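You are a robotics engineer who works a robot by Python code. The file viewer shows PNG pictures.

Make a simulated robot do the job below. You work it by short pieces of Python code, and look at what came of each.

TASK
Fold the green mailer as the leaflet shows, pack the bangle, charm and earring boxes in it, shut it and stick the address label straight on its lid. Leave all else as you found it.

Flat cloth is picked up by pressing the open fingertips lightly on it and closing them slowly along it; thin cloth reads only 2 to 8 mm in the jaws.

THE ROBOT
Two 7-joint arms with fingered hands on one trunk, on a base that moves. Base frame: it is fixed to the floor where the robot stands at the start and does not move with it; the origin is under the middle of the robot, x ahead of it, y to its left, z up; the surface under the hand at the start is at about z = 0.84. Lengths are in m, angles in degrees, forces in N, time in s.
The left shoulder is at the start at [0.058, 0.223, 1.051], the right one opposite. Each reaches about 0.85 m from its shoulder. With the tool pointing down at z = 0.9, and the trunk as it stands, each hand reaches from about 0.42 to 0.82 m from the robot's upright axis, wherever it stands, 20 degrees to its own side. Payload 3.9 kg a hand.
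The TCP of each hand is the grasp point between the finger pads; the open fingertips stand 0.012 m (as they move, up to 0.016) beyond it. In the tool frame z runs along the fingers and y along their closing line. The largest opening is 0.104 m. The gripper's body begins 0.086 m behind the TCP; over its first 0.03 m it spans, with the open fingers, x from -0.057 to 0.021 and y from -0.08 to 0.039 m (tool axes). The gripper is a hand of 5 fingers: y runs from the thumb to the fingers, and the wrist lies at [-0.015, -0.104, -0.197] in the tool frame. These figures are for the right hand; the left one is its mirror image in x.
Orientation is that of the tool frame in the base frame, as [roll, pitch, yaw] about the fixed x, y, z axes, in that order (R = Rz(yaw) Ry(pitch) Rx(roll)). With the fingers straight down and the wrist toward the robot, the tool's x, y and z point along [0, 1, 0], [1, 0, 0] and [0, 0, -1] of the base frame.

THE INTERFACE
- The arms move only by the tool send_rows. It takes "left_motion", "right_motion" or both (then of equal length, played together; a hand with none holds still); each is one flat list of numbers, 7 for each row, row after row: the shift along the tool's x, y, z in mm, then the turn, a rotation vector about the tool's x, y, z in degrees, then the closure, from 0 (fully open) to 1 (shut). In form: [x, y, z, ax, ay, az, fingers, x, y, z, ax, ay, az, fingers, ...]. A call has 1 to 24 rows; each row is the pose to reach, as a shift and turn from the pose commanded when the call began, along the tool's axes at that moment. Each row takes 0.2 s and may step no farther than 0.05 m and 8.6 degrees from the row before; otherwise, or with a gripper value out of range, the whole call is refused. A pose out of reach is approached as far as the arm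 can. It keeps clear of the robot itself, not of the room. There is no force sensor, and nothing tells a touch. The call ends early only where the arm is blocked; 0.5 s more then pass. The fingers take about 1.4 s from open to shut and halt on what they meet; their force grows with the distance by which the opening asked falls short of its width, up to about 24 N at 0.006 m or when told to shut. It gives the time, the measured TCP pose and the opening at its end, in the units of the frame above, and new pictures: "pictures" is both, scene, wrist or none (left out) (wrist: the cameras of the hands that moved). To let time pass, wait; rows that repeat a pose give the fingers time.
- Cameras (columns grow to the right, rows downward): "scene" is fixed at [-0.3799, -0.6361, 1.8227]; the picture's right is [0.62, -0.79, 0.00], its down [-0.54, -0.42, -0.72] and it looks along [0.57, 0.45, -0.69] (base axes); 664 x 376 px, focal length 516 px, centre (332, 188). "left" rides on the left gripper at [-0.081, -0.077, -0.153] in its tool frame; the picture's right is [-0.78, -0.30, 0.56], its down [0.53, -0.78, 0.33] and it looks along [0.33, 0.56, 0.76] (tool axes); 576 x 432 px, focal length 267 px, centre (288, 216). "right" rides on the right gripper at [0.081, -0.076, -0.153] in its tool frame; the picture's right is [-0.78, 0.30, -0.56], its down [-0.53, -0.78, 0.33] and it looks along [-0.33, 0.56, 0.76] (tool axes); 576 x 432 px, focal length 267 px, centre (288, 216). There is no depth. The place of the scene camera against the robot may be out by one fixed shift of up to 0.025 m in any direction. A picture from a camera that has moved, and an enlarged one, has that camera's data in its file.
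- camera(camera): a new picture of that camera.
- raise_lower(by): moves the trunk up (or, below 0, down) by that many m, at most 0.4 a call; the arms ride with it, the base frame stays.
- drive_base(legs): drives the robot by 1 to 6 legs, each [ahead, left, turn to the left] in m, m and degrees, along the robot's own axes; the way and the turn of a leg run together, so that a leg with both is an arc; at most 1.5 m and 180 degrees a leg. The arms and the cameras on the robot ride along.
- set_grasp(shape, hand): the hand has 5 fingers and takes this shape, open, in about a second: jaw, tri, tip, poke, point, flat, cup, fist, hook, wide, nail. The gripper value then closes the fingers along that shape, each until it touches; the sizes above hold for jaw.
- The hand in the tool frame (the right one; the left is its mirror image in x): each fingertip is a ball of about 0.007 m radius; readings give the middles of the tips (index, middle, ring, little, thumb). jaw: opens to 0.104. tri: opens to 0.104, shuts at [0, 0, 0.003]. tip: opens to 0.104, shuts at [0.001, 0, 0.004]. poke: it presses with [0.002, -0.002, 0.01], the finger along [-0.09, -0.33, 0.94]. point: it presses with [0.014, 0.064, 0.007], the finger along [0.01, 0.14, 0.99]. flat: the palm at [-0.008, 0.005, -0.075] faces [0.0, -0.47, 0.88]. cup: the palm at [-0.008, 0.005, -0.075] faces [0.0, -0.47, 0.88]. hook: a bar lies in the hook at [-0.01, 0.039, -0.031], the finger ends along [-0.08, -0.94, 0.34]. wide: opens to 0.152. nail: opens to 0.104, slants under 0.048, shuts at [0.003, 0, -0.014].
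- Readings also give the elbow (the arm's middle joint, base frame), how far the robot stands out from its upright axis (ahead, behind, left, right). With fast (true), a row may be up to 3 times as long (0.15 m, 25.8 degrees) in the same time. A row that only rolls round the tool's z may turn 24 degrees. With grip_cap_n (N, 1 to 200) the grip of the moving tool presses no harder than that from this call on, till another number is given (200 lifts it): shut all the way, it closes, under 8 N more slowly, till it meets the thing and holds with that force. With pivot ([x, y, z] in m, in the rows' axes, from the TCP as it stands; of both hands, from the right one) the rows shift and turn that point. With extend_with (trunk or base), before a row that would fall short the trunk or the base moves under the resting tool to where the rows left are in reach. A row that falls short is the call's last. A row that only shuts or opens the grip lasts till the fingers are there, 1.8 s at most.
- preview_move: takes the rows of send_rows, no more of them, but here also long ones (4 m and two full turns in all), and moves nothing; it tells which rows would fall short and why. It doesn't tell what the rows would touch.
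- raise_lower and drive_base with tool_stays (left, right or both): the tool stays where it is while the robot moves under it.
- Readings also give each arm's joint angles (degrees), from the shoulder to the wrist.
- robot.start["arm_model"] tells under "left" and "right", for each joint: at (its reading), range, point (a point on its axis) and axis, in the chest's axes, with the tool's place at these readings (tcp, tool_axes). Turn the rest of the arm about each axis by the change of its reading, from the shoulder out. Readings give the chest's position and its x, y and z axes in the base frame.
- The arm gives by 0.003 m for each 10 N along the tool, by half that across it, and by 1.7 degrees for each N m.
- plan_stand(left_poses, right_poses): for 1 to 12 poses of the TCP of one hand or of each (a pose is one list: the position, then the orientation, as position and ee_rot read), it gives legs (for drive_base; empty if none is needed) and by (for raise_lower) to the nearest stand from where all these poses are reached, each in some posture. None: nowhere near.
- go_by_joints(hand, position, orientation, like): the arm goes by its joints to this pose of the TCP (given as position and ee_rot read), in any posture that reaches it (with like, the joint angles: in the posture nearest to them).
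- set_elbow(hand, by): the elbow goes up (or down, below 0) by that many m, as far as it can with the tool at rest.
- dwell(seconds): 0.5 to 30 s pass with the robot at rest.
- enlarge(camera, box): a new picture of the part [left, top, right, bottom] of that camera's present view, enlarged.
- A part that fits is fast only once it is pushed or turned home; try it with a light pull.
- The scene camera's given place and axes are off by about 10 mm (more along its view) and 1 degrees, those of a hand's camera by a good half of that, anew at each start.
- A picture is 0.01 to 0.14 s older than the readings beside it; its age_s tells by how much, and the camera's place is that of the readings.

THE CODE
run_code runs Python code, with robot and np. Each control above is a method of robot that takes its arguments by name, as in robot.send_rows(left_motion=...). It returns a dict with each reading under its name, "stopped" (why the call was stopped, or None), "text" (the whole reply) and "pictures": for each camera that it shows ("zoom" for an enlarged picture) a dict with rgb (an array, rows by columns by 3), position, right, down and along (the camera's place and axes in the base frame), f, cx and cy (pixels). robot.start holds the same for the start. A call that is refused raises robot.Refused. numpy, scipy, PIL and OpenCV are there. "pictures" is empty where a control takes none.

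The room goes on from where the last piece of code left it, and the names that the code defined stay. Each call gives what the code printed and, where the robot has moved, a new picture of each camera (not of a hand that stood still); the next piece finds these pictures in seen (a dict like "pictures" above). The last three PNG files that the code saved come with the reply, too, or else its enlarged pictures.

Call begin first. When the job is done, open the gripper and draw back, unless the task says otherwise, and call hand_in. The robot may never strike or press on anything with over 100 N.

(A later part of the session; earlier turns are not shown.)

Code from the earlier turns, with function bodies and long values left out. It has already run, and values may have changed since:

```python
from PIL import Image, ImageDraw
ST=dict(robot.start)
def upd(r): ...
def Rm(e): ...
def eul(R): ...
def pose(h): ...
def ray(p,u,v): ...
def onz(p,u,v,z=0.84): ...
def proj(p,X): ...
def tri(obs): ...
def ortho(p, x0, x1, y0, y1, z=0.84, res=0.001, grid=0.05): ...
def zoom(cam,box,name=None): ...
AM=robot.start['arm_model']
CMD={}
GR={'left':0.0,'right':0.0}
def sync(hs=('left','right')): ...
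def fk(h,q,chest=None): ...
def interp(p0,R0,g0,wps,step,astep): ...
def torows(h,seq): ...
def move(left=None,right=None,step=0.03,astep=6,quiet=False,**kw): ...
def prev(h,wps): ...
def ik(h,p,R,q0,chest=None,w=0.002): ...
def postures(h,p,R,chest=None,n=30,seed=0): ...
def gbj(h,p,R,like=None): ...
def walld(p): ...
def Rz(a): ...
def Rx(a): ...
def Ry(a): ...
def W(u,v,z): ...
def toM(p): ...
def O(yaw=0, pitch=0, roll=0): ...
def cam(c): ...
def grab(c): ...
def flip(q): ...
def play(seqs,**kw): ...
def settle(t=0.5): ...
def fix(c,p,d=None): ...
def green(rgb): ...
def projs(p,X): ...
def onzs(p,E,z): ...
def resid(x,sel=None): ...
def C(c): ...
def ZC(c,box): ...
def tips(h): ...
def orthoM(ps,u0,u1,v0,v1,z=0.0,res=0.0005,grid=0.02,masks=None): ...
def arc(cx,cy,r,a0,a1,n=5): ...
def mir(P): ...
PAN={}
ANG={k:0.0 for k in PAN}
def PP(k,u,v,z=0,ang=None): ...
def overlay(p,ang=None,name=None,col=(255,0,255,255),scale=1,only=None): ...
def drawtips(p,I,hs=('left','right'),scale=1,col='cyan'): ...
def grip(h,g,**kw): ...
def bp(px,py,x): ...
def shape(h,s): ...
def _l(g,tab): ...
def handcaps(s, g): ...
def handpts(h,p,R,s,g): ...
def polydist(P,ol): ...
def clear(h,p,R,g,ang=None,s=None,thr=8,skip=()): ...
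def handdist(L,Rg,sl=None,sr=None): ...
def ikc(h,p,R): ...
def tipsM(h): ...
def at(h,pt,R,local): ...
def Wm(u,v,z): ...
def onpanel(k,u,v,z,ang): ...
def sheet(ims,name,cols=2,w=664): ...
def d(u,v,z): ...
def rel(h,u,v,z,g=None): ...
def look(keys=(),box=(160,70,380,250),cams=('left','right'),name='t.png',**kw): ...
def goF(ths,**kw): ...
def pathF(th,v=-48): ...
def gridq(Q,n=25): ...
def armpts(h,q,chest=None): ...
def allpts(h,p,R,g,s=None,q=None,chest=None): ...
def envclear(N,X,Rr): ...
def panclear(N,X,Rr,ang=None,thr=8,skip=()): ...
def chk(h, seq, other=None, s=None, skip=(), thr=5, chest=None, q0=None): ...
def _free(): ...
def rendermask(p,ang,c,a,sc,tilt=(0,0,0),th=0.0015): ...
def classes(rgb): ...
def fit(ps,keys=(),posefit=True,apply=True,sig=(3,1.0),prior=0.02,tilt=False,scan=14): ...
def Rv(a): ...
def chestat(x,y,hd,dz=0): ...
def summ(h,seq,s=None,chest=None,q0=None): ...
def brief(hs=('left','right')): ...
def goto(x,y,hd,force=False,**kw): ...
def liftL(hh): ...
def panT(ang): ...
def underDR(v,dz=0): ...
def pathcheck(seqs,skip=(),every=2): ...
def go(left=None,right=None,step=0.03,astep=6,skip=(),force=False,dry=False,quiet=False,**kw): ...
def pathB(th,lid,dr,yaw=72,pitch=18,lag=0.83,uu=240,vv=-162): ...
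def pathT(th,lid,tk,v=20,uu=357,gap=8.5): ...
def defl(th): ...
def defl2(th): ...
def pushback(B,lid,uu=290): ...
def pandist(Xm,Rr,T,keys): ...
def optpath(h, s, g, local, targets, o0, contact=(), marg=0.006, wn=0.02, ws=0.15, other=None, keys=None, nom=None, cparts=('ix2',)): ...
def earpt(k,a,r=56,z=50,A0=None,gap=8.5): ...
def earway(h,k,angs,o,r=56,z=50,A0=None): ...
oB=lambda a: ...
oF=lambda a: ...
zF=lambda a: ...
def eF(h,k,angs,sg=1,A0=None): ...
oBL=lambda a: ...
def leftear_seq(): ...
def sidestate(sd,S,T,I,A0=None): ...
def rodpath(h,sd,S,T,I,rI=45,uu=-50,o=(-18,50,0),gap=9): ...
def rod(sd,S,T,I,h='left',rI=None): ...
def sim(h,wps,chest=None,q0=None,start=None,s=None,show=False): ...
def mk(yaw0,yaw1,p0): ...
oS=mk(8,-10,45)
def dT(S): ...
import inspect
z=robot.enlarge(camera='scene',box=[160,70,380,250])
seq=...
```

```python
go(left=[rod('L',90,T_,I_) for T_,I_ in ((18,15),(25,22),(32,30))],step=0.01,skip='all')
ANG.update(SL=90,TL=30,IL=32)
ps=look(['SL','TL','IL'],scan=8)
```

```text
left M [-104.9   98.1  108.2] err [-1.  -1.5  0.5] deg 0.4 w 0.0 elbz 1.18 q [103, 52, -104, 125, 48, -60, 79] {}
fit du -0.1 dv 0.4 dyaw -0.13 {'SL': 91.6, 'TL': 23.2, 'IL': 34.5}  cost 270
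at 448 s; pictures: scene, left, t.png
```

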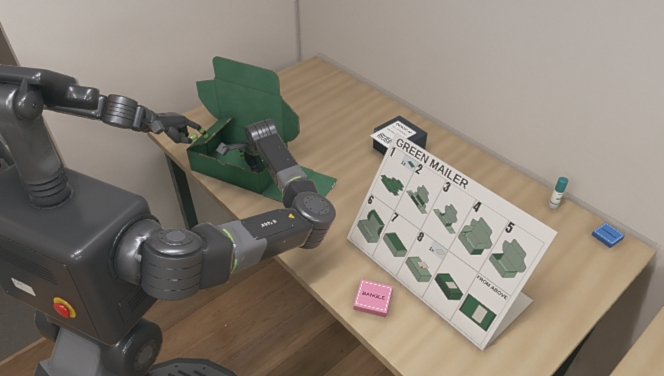

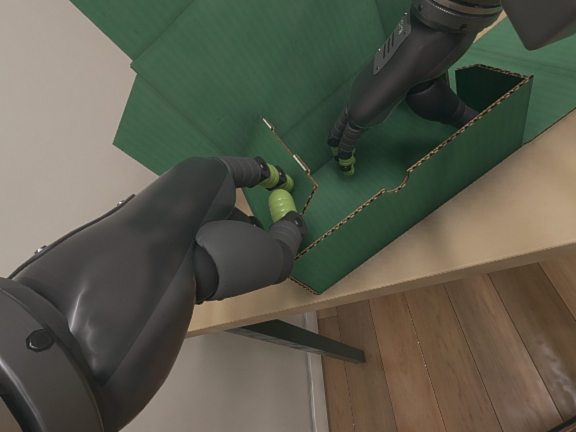

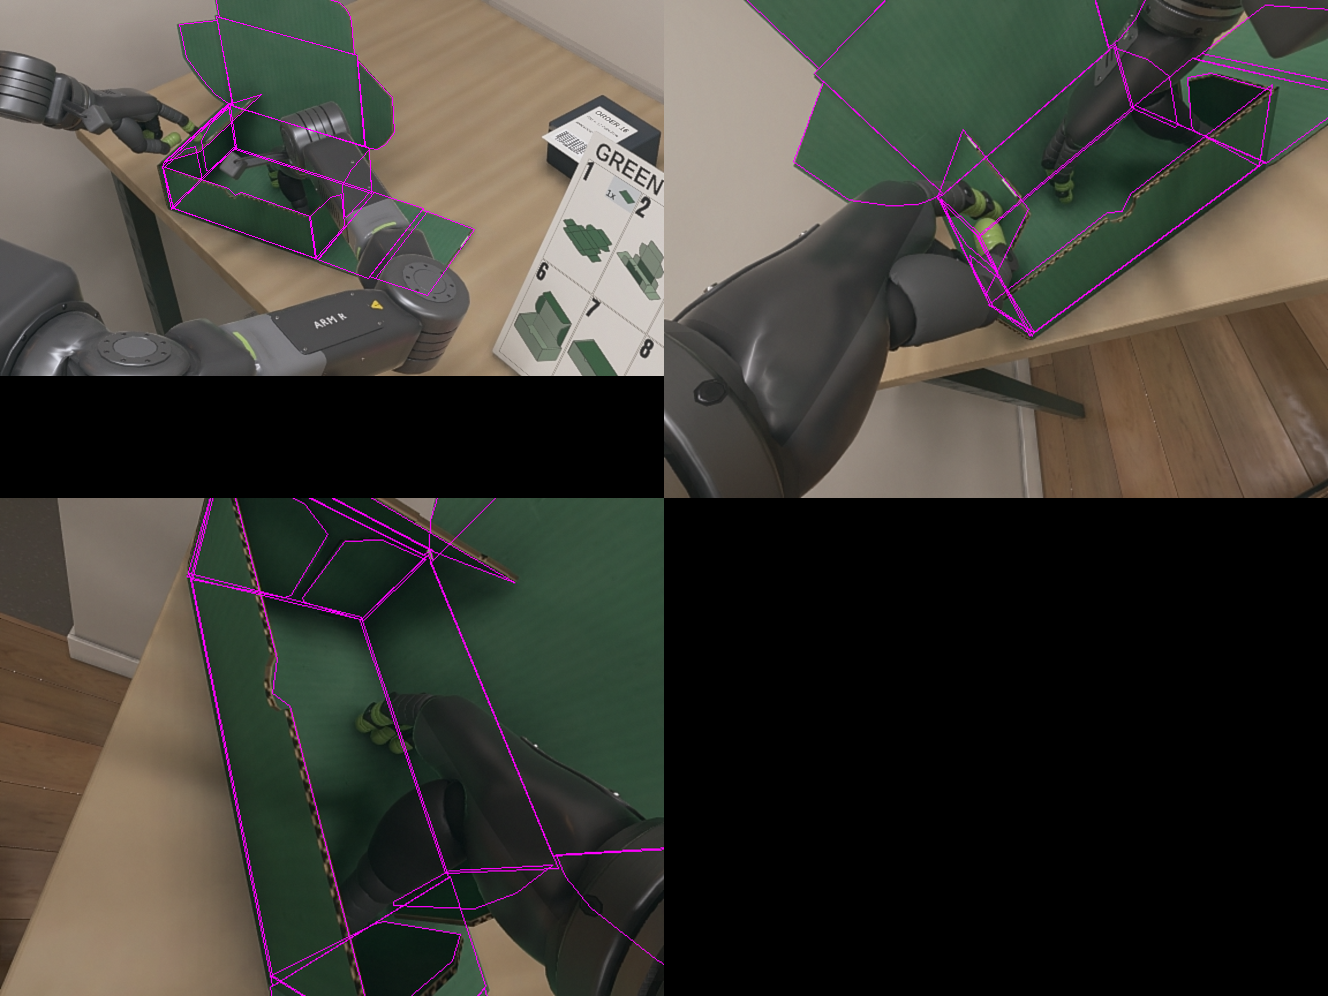

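```python
go(left=[rod('L',90,T_,I_) for T_,I_ in ((40,37),(46,45),(50,50))],step=0.01,skip='all')
ANG.update(SL=90,TL=45,IL=53)
ps=look(['SL','TL','IL'],scan=8)
print(AM['left']['range'])
q0=np.array(ST['left_joint angles'],float)
for roll in (0,15,30):
  for pitch in (-10,0,10):
    q=q0.copy(); row=[]
    for yaw in (-10,-25,-40,-50,-60,-70,-80,-90):
        R=O(yaw,pitch,roll); p=Wm(-20,np.interp(yaw,[-90,-10],[119,90]),np.interp(yaw,[-90,-10],[25,80]))
        q,e=ik('left',p,R,q); ec=envclear(*allpts('left',p,R,0.5,'jaw',q))
        if yaw in(-60,-70,-90): row.append((yaw,round(e),np.round(q).astype(int).tolist(),ec['wall'][0]))
    print(roll,pitch,row)
```

```text
left M [-106.4   85.2   81.4] err [-1.8 -1.6  0.5] deg 0.5 w 0.0 elbz 1.18 q [103, 48, -106, 121, 54, -60, 77] {}
fit du 0.7 dv 0.2 dyaw -0.03 {'SL': 91.6, 'TL': 40.8, 'IL': 53.4}  cost 264
[[-66.0, 170.0], [-23.0, 147.0], [-147.0, 147.0], [2.0, 144.0], [-164.0, 164.0], [-115.0, 115.0], [-172.0, 172.0]]
0 -10 [(-60, 0, [91, 37, -94, 79, 99, -59, -21], 154), (-70, 0, [89, 36, -92, 75, 103, -62, -36], 158), (-90, 0, [86, 32, -89, 66, 109, -71, -61], 170)]
0 0 [(-60, 0, [90, 42, -95, 84, 103, -48, -26], 142), (-70, 0, [87, 41, -91, 78, 110, -54, -42], 145), (-90, 0, [83, 35, -87, 64, 118, -68, -69], 161)]
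0 10 [(-60, 0, [87, 47, -95, 87, 111, -38, -34], 138), (-70, 0, [83, 45, -89, 79, 120, -47, -52], 141), (-90, 0, [80, 37, -84, 62, 128, -67, -78], 157)]
15 -10 [(-60, 0, [98, 38, -106, 91, 83, -49, -9], 150), (-70, 0, [96, 39, -103, 89, 90, -48, -26], 147), (-90, 0, [90, 40, -97, 83, 103, -53, -59], 147)]
15 0 [(-60, 0, [101, 43, -112, 96, 83, -34, -7], 141), (-70, 0, [96, 44, -107, 92, 96, -36, -31], 139), (-90, 0, [87, 43, -96, 81, 115, -48, -70], 141)]
15 10 [(-60, 0, [110, 44, -129, 99, 83, -13, -2], 143), (-70, 0, [100, 47, -116, 93, 115, -21, -47], 137), (-90, 0, [88, 45, -100, 79, 134, -44, -85], 139)]
30 -10 [(-60, 0, [106, 37, -118, 102, 60, -43, 10], 155), (-70, 0, [106, 39, -120, 101, 66, -35, -5], 149), (-90, 0, [100, 44, -115, 95, 93, -31, -53], 140)]
30 0 [(-60, 0, [109, 40, -126, 106, 45, -31, 27], 149), (-70, 0, [114, 38, -136, 103, 51, -17, 17], 154), (-90, 0, [100, 47, -118, 94, 115, -22, -72], 137)]
30 10 [(-60, 0, [108, 44, -129, 108, 22, -25, 49], 142), (-70, 0, [110, 44, -133, 104, 20, -10, 45], 142), (-90, 0, [110, 42, -139, 92, 13, 18, 41], 144)]
at 449 s; pictures: scene, left, t.png
```

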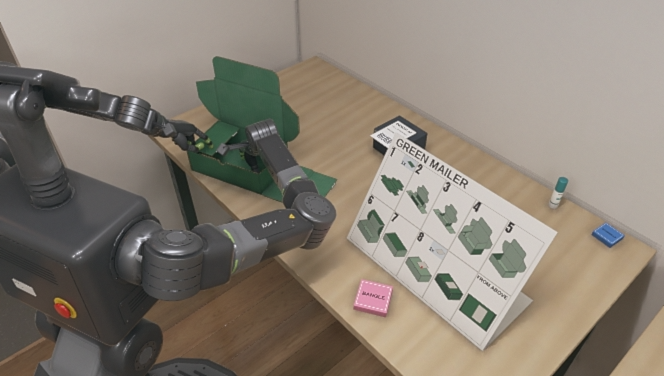

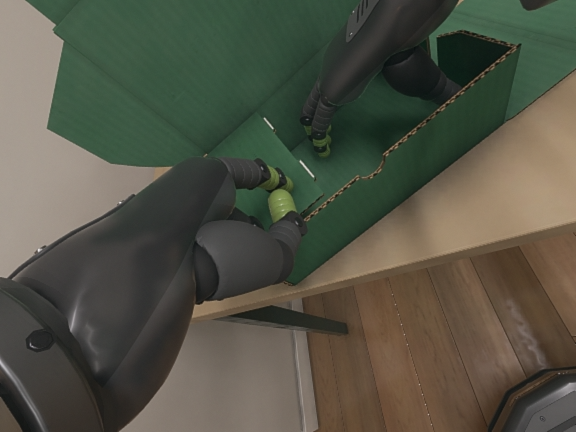

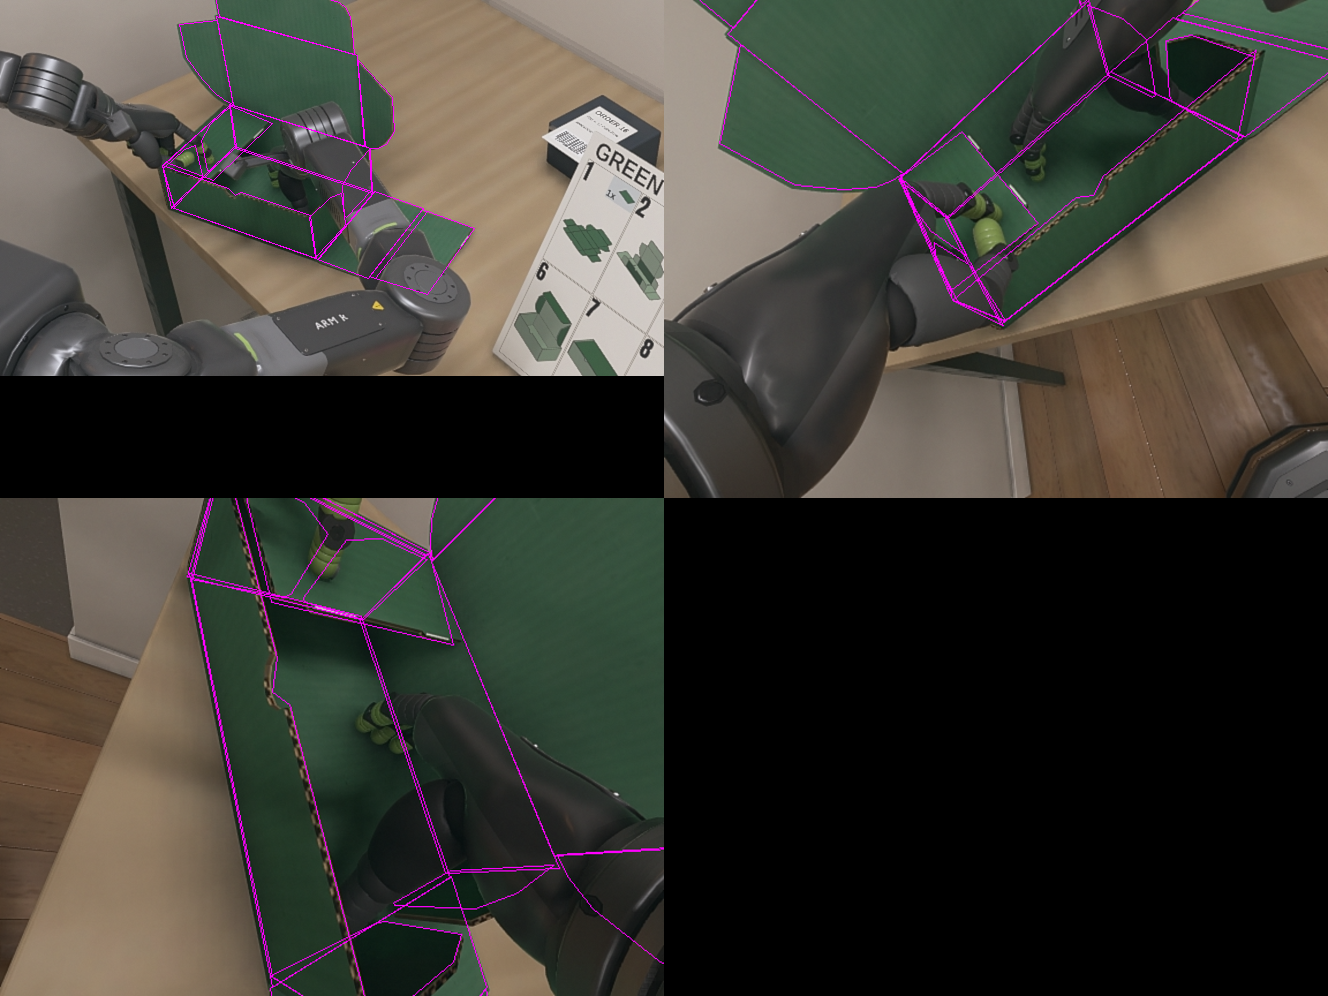

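```python
p,R=pose('left'); print(np.round(tipsM('left'),1) if callable(tipsM) else '')
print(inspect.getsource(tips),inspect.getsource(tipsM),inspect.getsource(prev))
loc=(R.T@(np.array(tips('left')[0])-p))*1000; print(loc)
pt0=toM(CMD['left'][0]+CMD['left'][1]@np.array([-14,63,0])/1000)*1000; print(pt0)
print(oS(90,50))
SW=[]
for t in np.linspace(0,1,15)[1:]:
    o_=np.array(oS(90,50))*(1-t)+np.array([-90,3,8])*t; R_=O(*o_)
    SW.append((at('left',pt0,R_,(-14,63,0)),R_,0.0))
chk('left',[(str(i),)+w+(ANG,) for i,w in enumerate(SW)][1::2])
```

```text
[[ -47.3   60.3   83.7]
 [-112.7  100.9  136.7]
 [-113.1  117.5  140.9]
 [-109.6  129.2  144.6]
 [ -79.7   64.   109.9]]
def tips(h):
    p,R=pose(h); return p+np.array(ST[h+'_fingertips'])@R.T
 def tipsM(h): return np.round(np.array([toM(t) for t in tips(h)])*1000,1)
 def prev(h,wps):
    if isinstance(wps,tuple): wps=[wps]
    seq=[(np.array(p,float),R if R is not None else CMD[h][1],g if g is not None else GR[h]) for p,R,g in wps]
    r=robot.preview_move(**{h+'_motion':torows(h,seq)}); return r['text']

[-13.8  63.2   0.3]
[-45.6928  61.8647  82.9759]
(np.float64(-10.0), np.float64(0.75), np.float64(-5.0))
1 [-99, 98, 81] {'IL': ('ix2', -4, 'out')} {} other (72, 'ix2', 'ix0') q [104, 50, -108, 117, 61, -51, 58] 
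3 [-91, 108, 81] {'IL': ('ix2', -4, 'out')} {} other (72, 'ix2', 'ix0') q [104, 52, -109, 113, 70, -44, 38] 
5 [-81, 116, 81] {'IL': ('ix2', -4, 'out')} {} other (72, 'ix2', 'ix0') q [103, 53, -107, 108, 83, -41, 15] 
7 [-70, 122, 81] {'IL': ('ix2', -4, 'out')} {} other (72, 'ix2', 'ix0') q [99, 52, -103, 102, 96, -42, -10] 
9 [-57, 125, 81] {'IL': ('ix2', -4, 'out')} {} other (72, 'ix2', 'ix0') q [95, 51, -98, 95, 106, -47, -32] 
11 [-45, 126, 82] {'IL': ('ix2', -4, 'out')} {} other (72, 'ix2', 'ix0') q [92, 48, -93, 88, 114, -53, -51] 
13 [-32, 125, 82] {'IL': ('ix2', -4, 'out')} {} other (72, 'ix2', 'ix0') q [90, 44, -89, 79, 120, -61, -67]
at 449 s; pictures: none, as the robot has not moved
```

```python
Rf=O(-90,0,8)
print(prev('left',SW+[(Wm(-30,119,50),Rf,0.0),(Wm(-30,119,22),Rf,0.0)]))
```

```text
every row is in reach
left fingertips at the last pose, as now bent (base frame): [[0.3, 0.316, 0.864], [0.302, 0.388, 0.924], [0.315, 0.394, 0.932], [0.326, 0.395, 0.938], [0.286, 0.346, 0.89]]
at 449 s; pictures: scene
```

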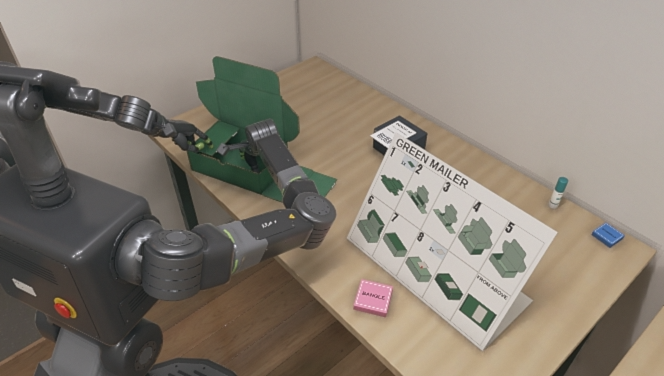

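```python
go(left=SW[:7],step=0.012,astep=6,skip='all')
print(tipsM('left')[0])
go(left=SW[7:],step=0.012,astep=6,skip='all')
print(tipsM('left'))
ps=look(['SL','TL','IL'],scan=8)
```

```text
left M [-75.4 118.7  82.8] err [ 0.  -0.4  1.5] deg 0.5 w 0.0961 elbz 1.18 q [103, 52, -108, 106, 90, -39, 3] {}
[-45.4  62.5  85. ]
left M [-33.6 123.7  84.1] err [-1.8 -1.2  2.5] deg 0.5 w 0.0961 elbz 1.14 q [92, 44, -93, 80, 123, -59, -68] {}
[[-46.5  60.9  86.3]
 [-31.8 134.3 140.9]
 [-16.8 137.9 148.6]
 [ -5.9 136.7 154.9]
 [-55.4  94.  109.5]]
fit du 0.5 dv 0.7 dyaw 0.09 {'SL': 90.9, 'TL': 47.6, 'IL': 47.1}  cost 444
at 453 s; pictures: scene, left, t.png
```

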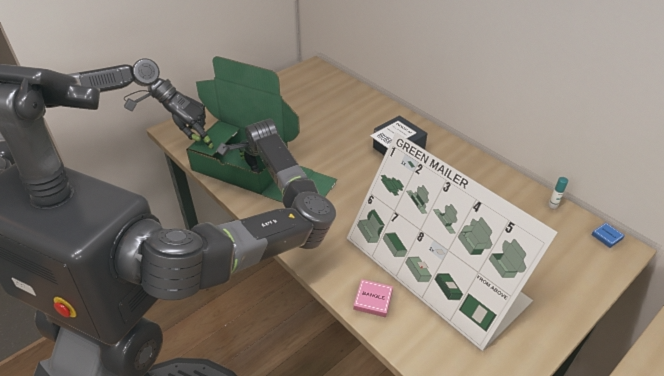

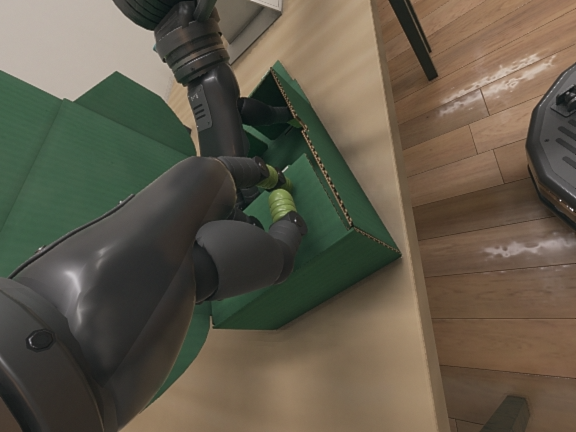

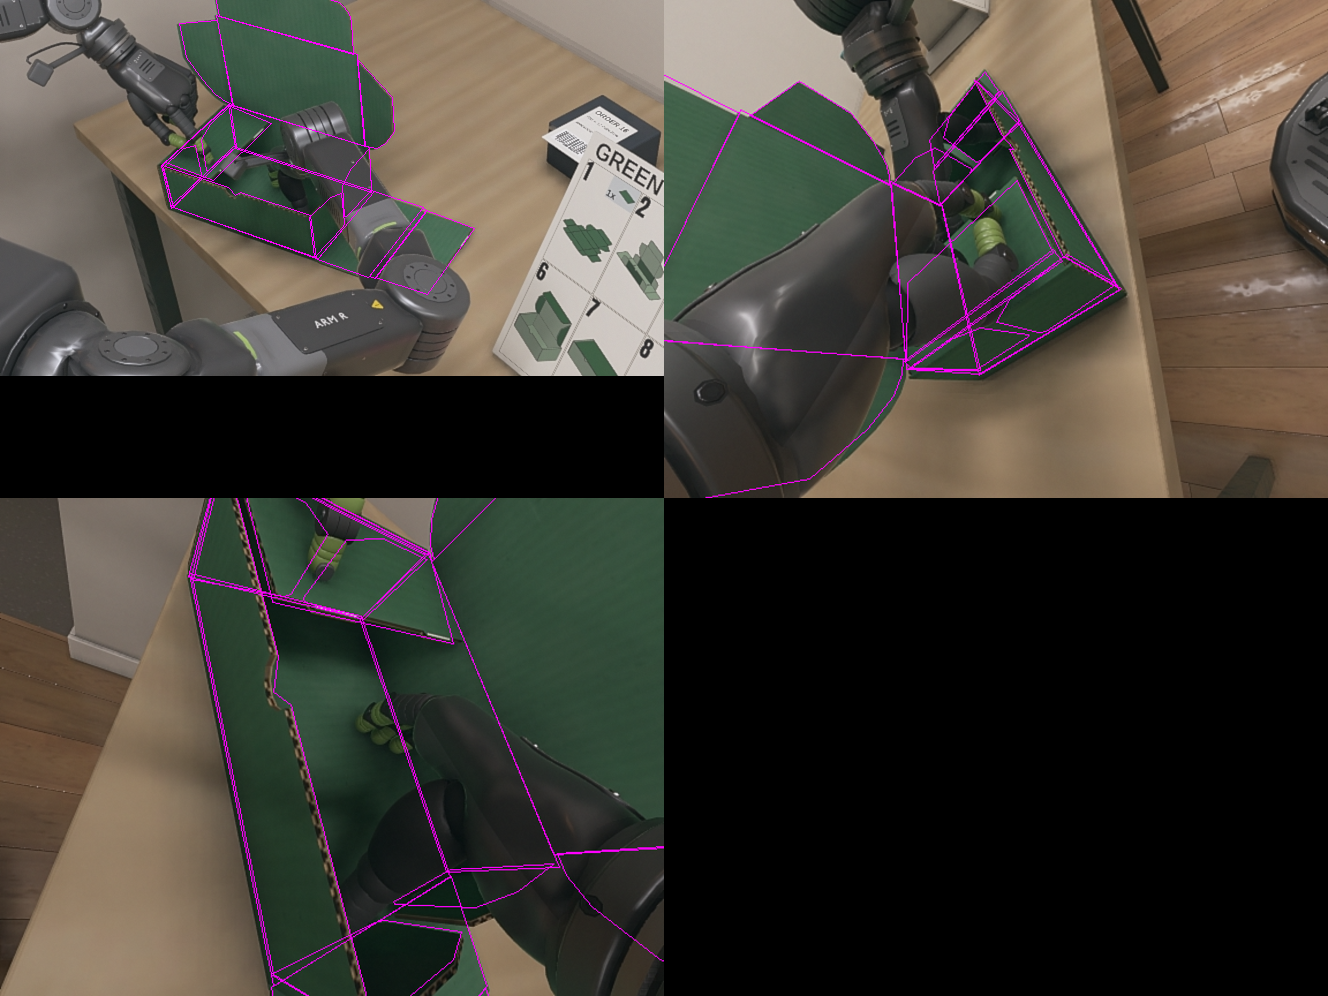

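```python
go(left=rel('left',0,0,5),skip='all',quiet=True)
shape('left','jaw'); brief(['left'])
print(tipsM('left'))
ps=look(['SL','TL','IL'],scan=8)
```

```text
left M [-33.8 122.5  87.4] err [-1.6 -1.7  0.8] deg 0.5 w 0.0949 elbz 1.14 q [92, 44, -93, 80, 122, -59, -68] {}
[[-42.   64.9  86.8]
 [-22.9  67.6  88.3]
 [ -5.4  71.9  91.9]
 [  6.3  77.8 109.7]
 [-34.9 177.8  81.3]]
fit du -0.2 dv -0.1 dyaw 0.07 {'SL': 90.3, 'TL': 44.5, 'IL': 49.2}  cost 442
at 455 s; pictures: scene, left, t.png
```

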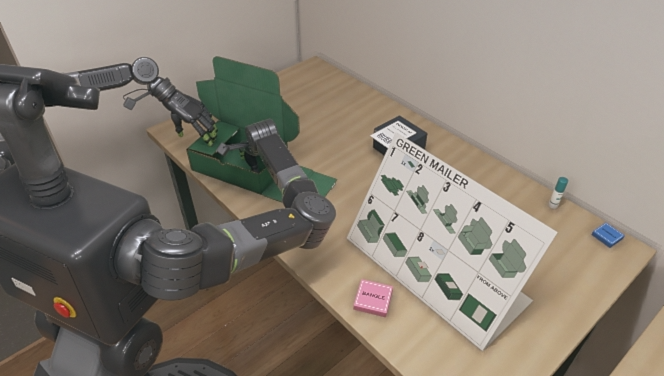

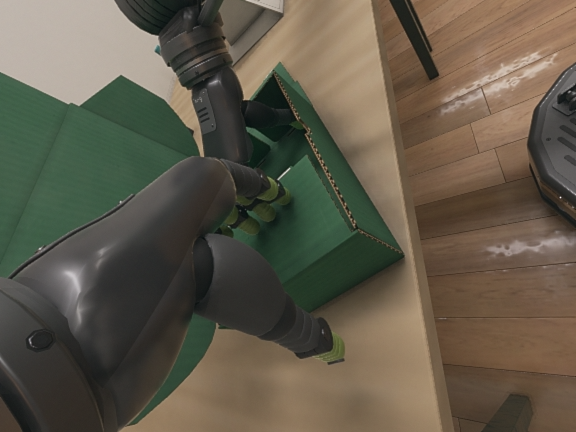

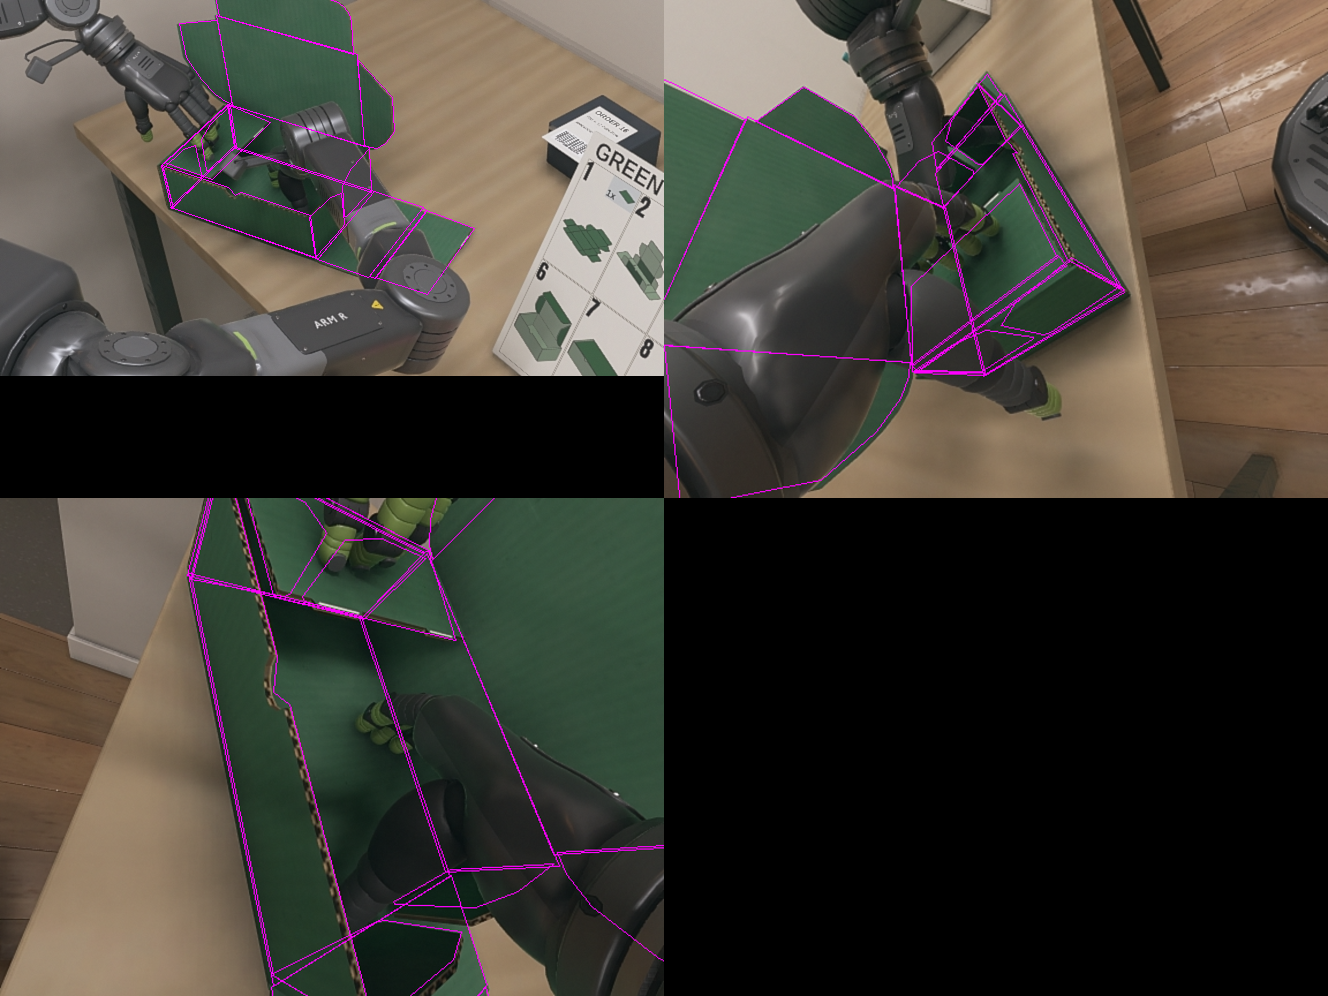

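```python
def pinchwp(h,sd,phi,r,vt,uu,R):
    sg=1 if sd=='L' else -1; f=np.radians(phi)
    vi=115-r*np.cos(f)-8.5*np.sin(f); zi=81-r*np.sin(f)+8.5*np.cos(f)
    y=(vt-vi)/2; g=float(np.clip((59.5-y)/52,0,1)); y=59.5-52*g
    return at(h,(uu,sg*vi,zi),R,(-6,y-0.5,3.5)),R,g
Rf=O(-90,2,8)
PW=[pinchwp('left','L',ph,r_,vt,-40,Rf) for ph,r_,vt in ((8,50,172),(13,50,160),(18,50,148),(23,50,139),(29,50,133),(36,50,131.5),(43,50,131),(50,50,131))]
print([(np.round(toM(w[0])*1000).tolist(),round(w[2],3)) for w in PW])
chk('left',[(str(i),)+w+(sidestate('L',90,(90+ph)/2,(90+ph)/2),) for i,(w,ph) in enumerate(zip(PW,(8,13,18,23,29,36,43,50)))])
```

```text
[([-35.0, 118.0, 85.0], 0.109), ([-35.0, 112.0, 81.0], 0.225), ([-35.0, 106.0, 76.0], 0.344), ([-35.0, 102.0, 72.0], 0.439), ([-35.0, 100.0, 67.0], 0.511), ([-35.0, 100.0, 62.0], 0.549), ([-35.0, 101.0, 56.0], 0.583), ([-35.0, 103.0, 52.0], 0.619)]
0 [-35, 118, 85] {'IL': ('ix2', -2, 'out')} {} other (62, 'f32', 'ix0') q [93, 43, -94, 80, 121, -59, -66] 
1 [-35, 112, 81] {'IL': ('ix2', -2, 'out')} {} other (61, 'f32', 'ix0') q [92, 43, -94, 80, 121, -58, -65] 
2 [-35, 106, 76] {'IL': ('ix2', -2, 'out')} {} other (59, 'f32', 'ix0') q [92, 42, -94, 80, 120, -57, -65] 
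3 [-35, 102, 72] {'IL': ('ix2', -2, 'out')} {} other (58, 'f32', 'ix0') q [92, 42, -94, 80, 120, -56, -65] 
4 [-35, 100, 67] {'eFL': ('th2', 4, 'out'), 'SL': ('th2', 2, 'out'), 'IL': ('ix2', -2, 'out')} {} other (58, 'f32', 'ix0') q [91, 41, -94, 80, 120, -56, -65] 
5 [-35, 100, 62] {'eFL': ('th2', 3, 'out'), 'SL': ('th2', 1, 'out'), 'IL': ('ix2', -2, 'out')} {} other (59, 'f32', 'ix0') q [91, 41, -95, 80, 120, -55, -65] 
6 [-35, 101, 56] {'eFL': ('th2', 2, 'out'), 'SL': ('th2', 0, 'out'), 'IL': ('ix2', -2, 'out')} {} other (60, 'f32', 'ix0') q [90, 41, -95, 80, 120, -55, -66] 
7 [-35, 103, 52] {'eFL': ('th2', 2, 'out'), 'SL': ('th2', 0, 'out'), 'IL': ('ix2', -1, 'out')} {} other (63, 'f32', 'ix0') q [89, 41, -95, 80, 120, -55, -66]
at 455 s; pictures: none, as the robot has not moved
```

```python
go(left=PW,step=0.03,skip='all')
print(tipsM('left'))
ANG.update(TL=68,IL=72)
ps=look(['SL','TL','IL'],scan=8)
```

```text
left M [-34.7 102.4  52.9] err [-0.2 -0.9  1.4] deg 0.4 w 0.0458 elbz 1.13 q [89, 42, -95, 80, 120, -54, -66] {}
[[-40.   71.2  49.2]
 [-23.2  72.2  51.6]
 [ -7.8  75.2  58.1]
 [  6.7  74.4  72.3]
 [-33.5 131.   49.1]]
fit du -0.0 dv -0.3 dyaw -0.09 {'SL': 87.1, 'TL': 119.4, 'IL': 34.0}  cost 416
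at 457 s; pictures: scene, left, t.png
```

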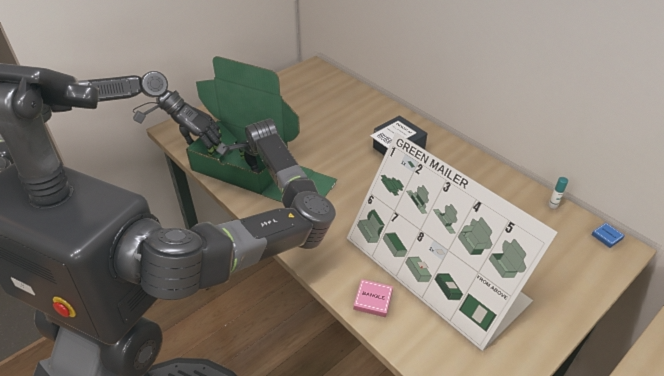

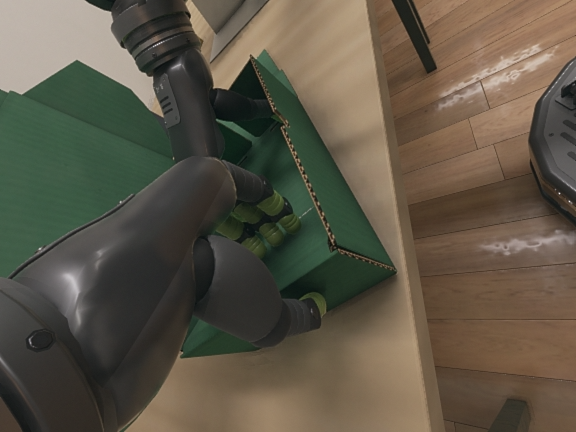

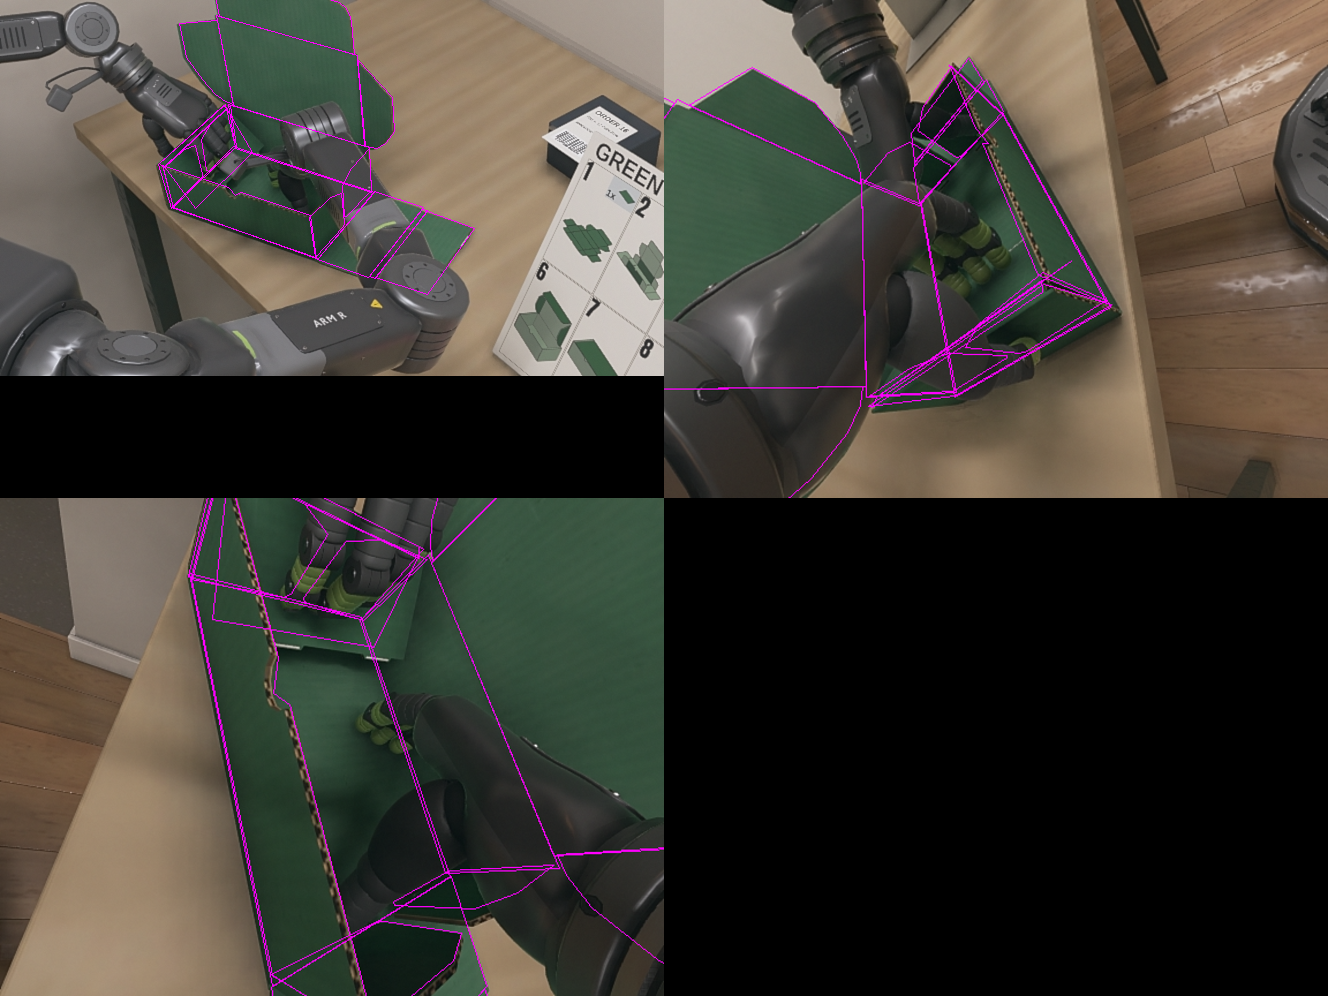

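```python
Rf=O(-90,0,8)
PW=[pinchwp('left','L',ph,r_,vt,-40,Rf) for ph,r_,vt in ((57,50,130.5),(64,50,130),(71,50,130),(78,50,129.5))]
print([(np.round(toM(w[0])*1000).tolist(),round(w[2],3)) for w in PW])
go(left=PW,step=0.03,skip='all')
print(tipsM('left'))
ANG.update(SL=90,TL=80,IL=84)
pz=ZC('right',(170,0,400,172))
sheet([overlay(pz,only=['IL','base']),Image.fromarray(pz['rgb'])],'t.png')
```

```text
[([-35.0, 105.0, 48.0], 0.665), ([-35.0, 107.0, 44.0], 0.716), ([-35.0, 110.0, 41.0], 0.766), ([-35.0, 112.0, 38.0], 0.825)]
left M [-34.4 113.4  39.8] err [0.2 1.  1.7] deg 0.4 w 0.0265 elbz 1.13 q [89, 42, -96, 80, 118, -54, -66] {}
[[-39.1  96.2  36. ]
 [-23.4  95.5  37.8]
 [ -7.7  96.1  43.9]
 [  7.   94.7  57.7]
 [-33.9 129.6  38.3]]
at 459 s; pictures: scene, left, t.png
```

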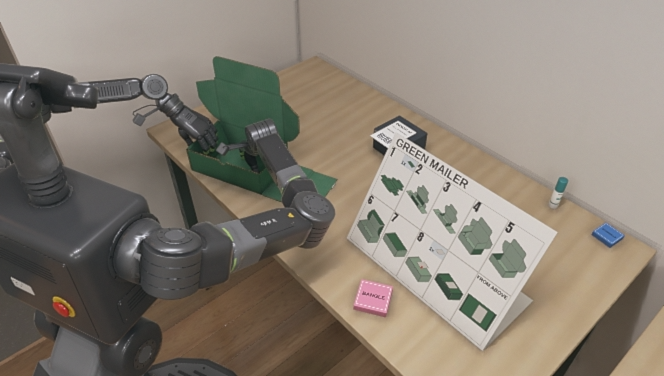

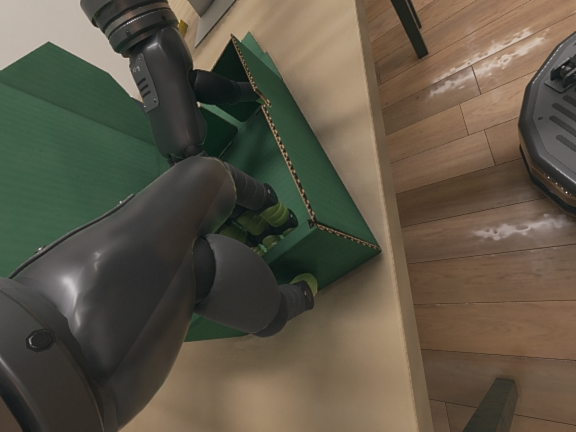

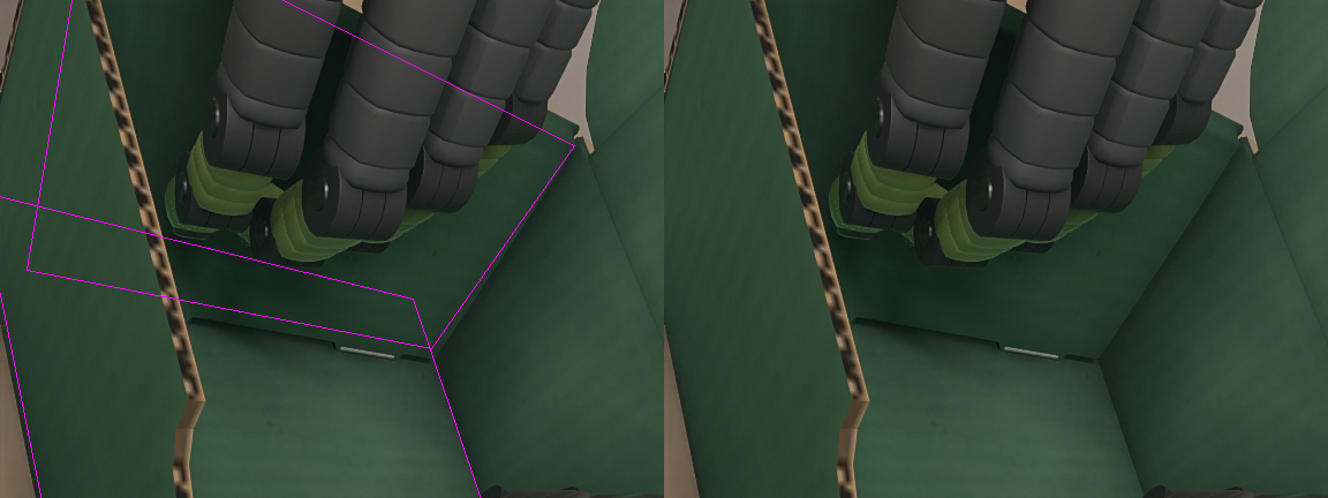

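```python
go(left=[(Wm(-35,115,36),Rf,0.88),(Wm(-35,117,35),Rf,0.93),(Wm(-35,117.5,35),Rf,1.0)],step=0.03,skip='all')
settle(0.7); brief(['left']); print(tipsM('left'))
ANG.update(SL=90,TL=90,IL=90)
pz=ZC('right',(170,0,400,172))
sheet([overlay(pz,only=['IL','base']),Image.fromarray(pz['rgb'])],'t.png')
```

```text
left M [-34.9 114.5  41.1] err [ 0.1 -3.   6.1] deg 0.6 w 0.0227 elbz 1.13 q [89, 42, -95, 80, 118, -54, -67] {}
left M [-34.8 114.7  41.1] err [ 0.2 -2.8  6.1] deg 0.6 w 0.0227 elbz 1.13 q [89, 42, -95, 80, 118, -55, -67] {}
[[-39.6  97.5  37.5]
 [-23.9  96.8  39.2]
 [ -7.6  99.5  45.3]
 [  5.7  98.8  59. ]
 [-34.  129.7  38.3]]
at 461 s; pictures: scene, left, t.png
```

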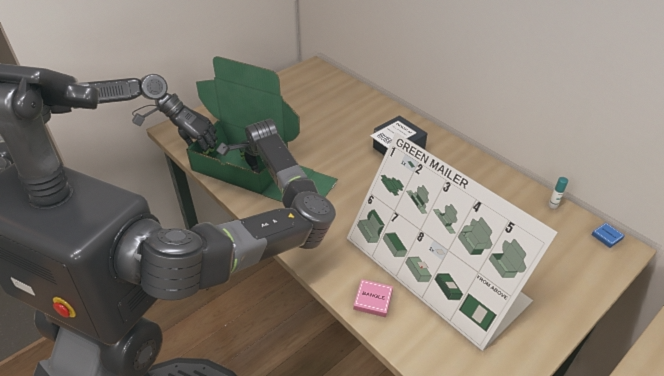

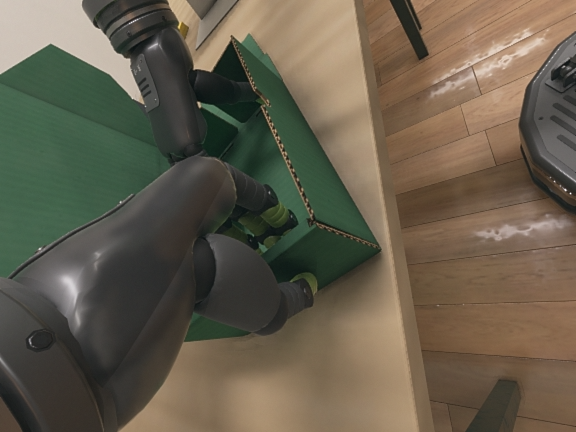

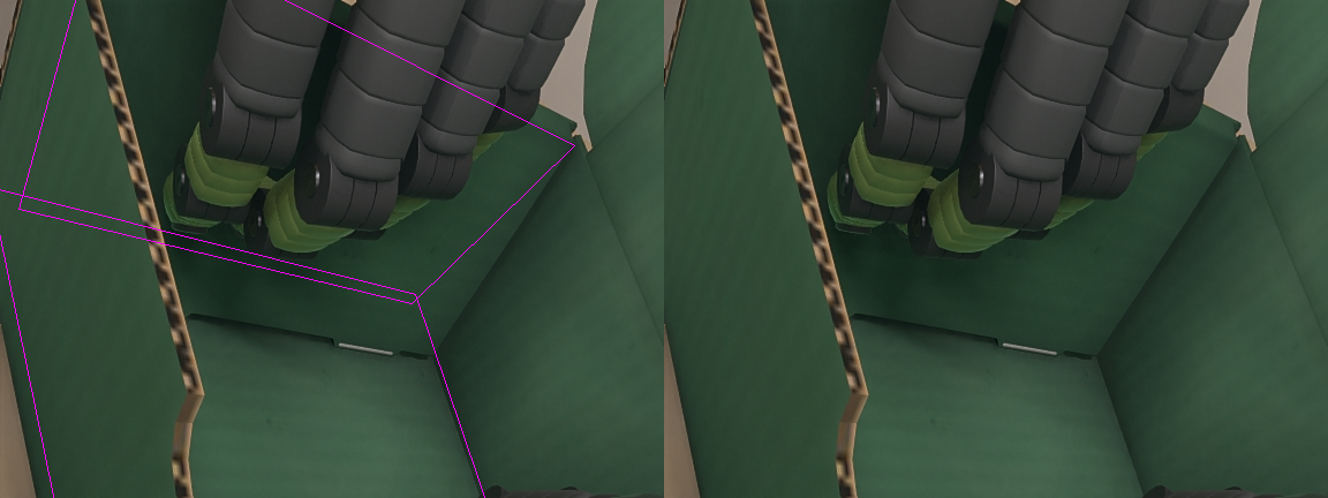

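```python
go(left=[(Wm(-35,116,40),Rf,1.0),(Wm(-35,116.5,43),O(-90,3,8),1.0)],step=0.03,skip='all')
settle(0.7); brief(['left']); print(tipsM('left'))
pz=ZC('right',(170,0,400,172))
sheet([overlay(pz,only=['IL','base']),Image.fromarray(pz['rgb'])],'t.png')
```

```text
left M [-36.4 113.1  44.4] err [-1.4 -3.4  1.4] deg 0.4 w 0.0187 elbz 1.12 q [87, 43, -93, 79, 121, -55, -69] {}
left M [-36.4 112.9  44.6] err [-1.4 -3.6  1.6] deg 0.5 w 0.0178 elbz 1.12 q [87, 43, -93, 79, 121, -55, -69] {}
[[-41.6  97.9  41.6]
 [-25.1  97.5  43.3]
 [ -9.5  98.1  49.3]
 [  4.2 101.2  62.8]
 [-36.  128.3  41. ]]
at 463 s; pictures: scene, left, t.png
```

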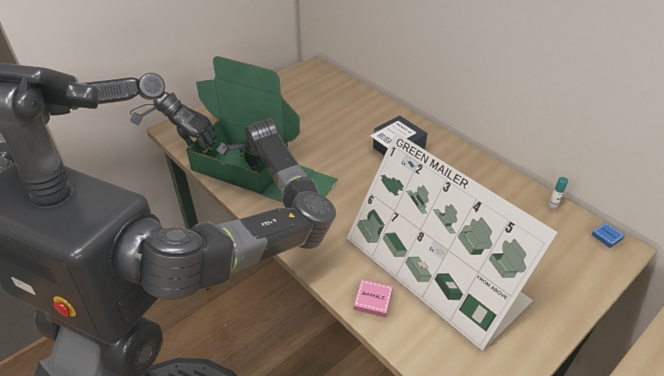

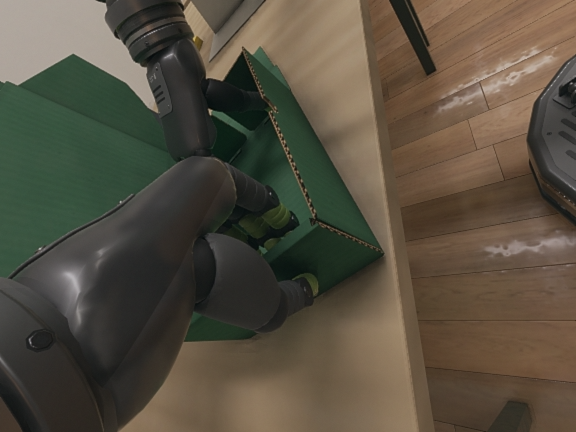

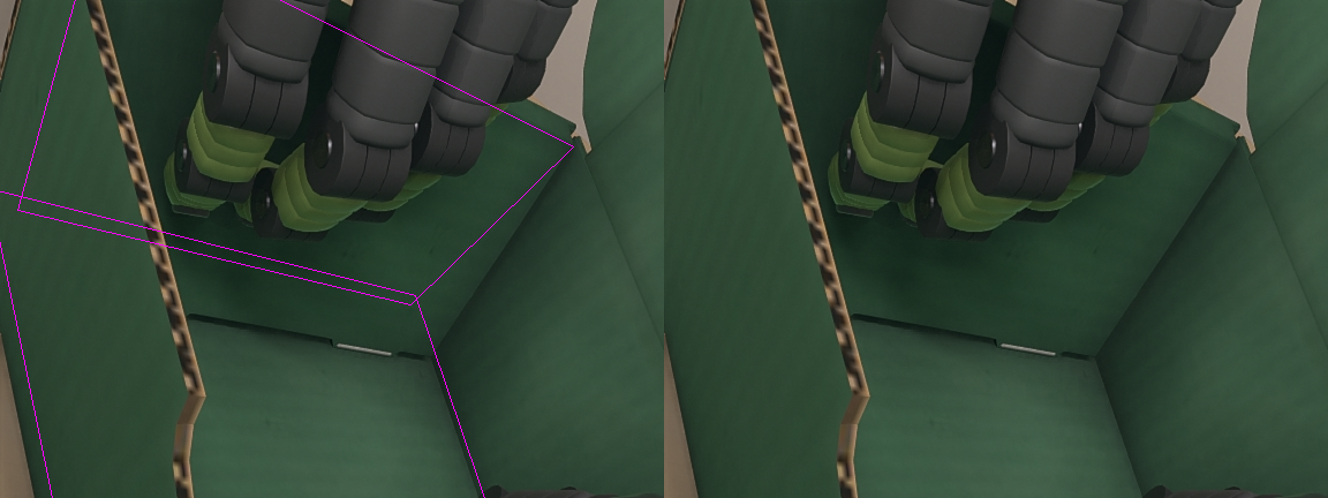

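```python
p1=ZC('right',(270,85,366,157)); p2=ZC('right',(320,20,416,92)); p3=ZC('left',(270,180,366,252)); p4=ZC('scene',(180,110,260,170))
sheet([Image.fromarray(p['rgb']) for p in (p1,p2,p3,p4)],'t.png')
print(p1['rgb'].shape,p4['rgb'].shape)
```

```text
(432, 576, 3) (376, 664, 3)
at 463 s; pictures: t.png
```

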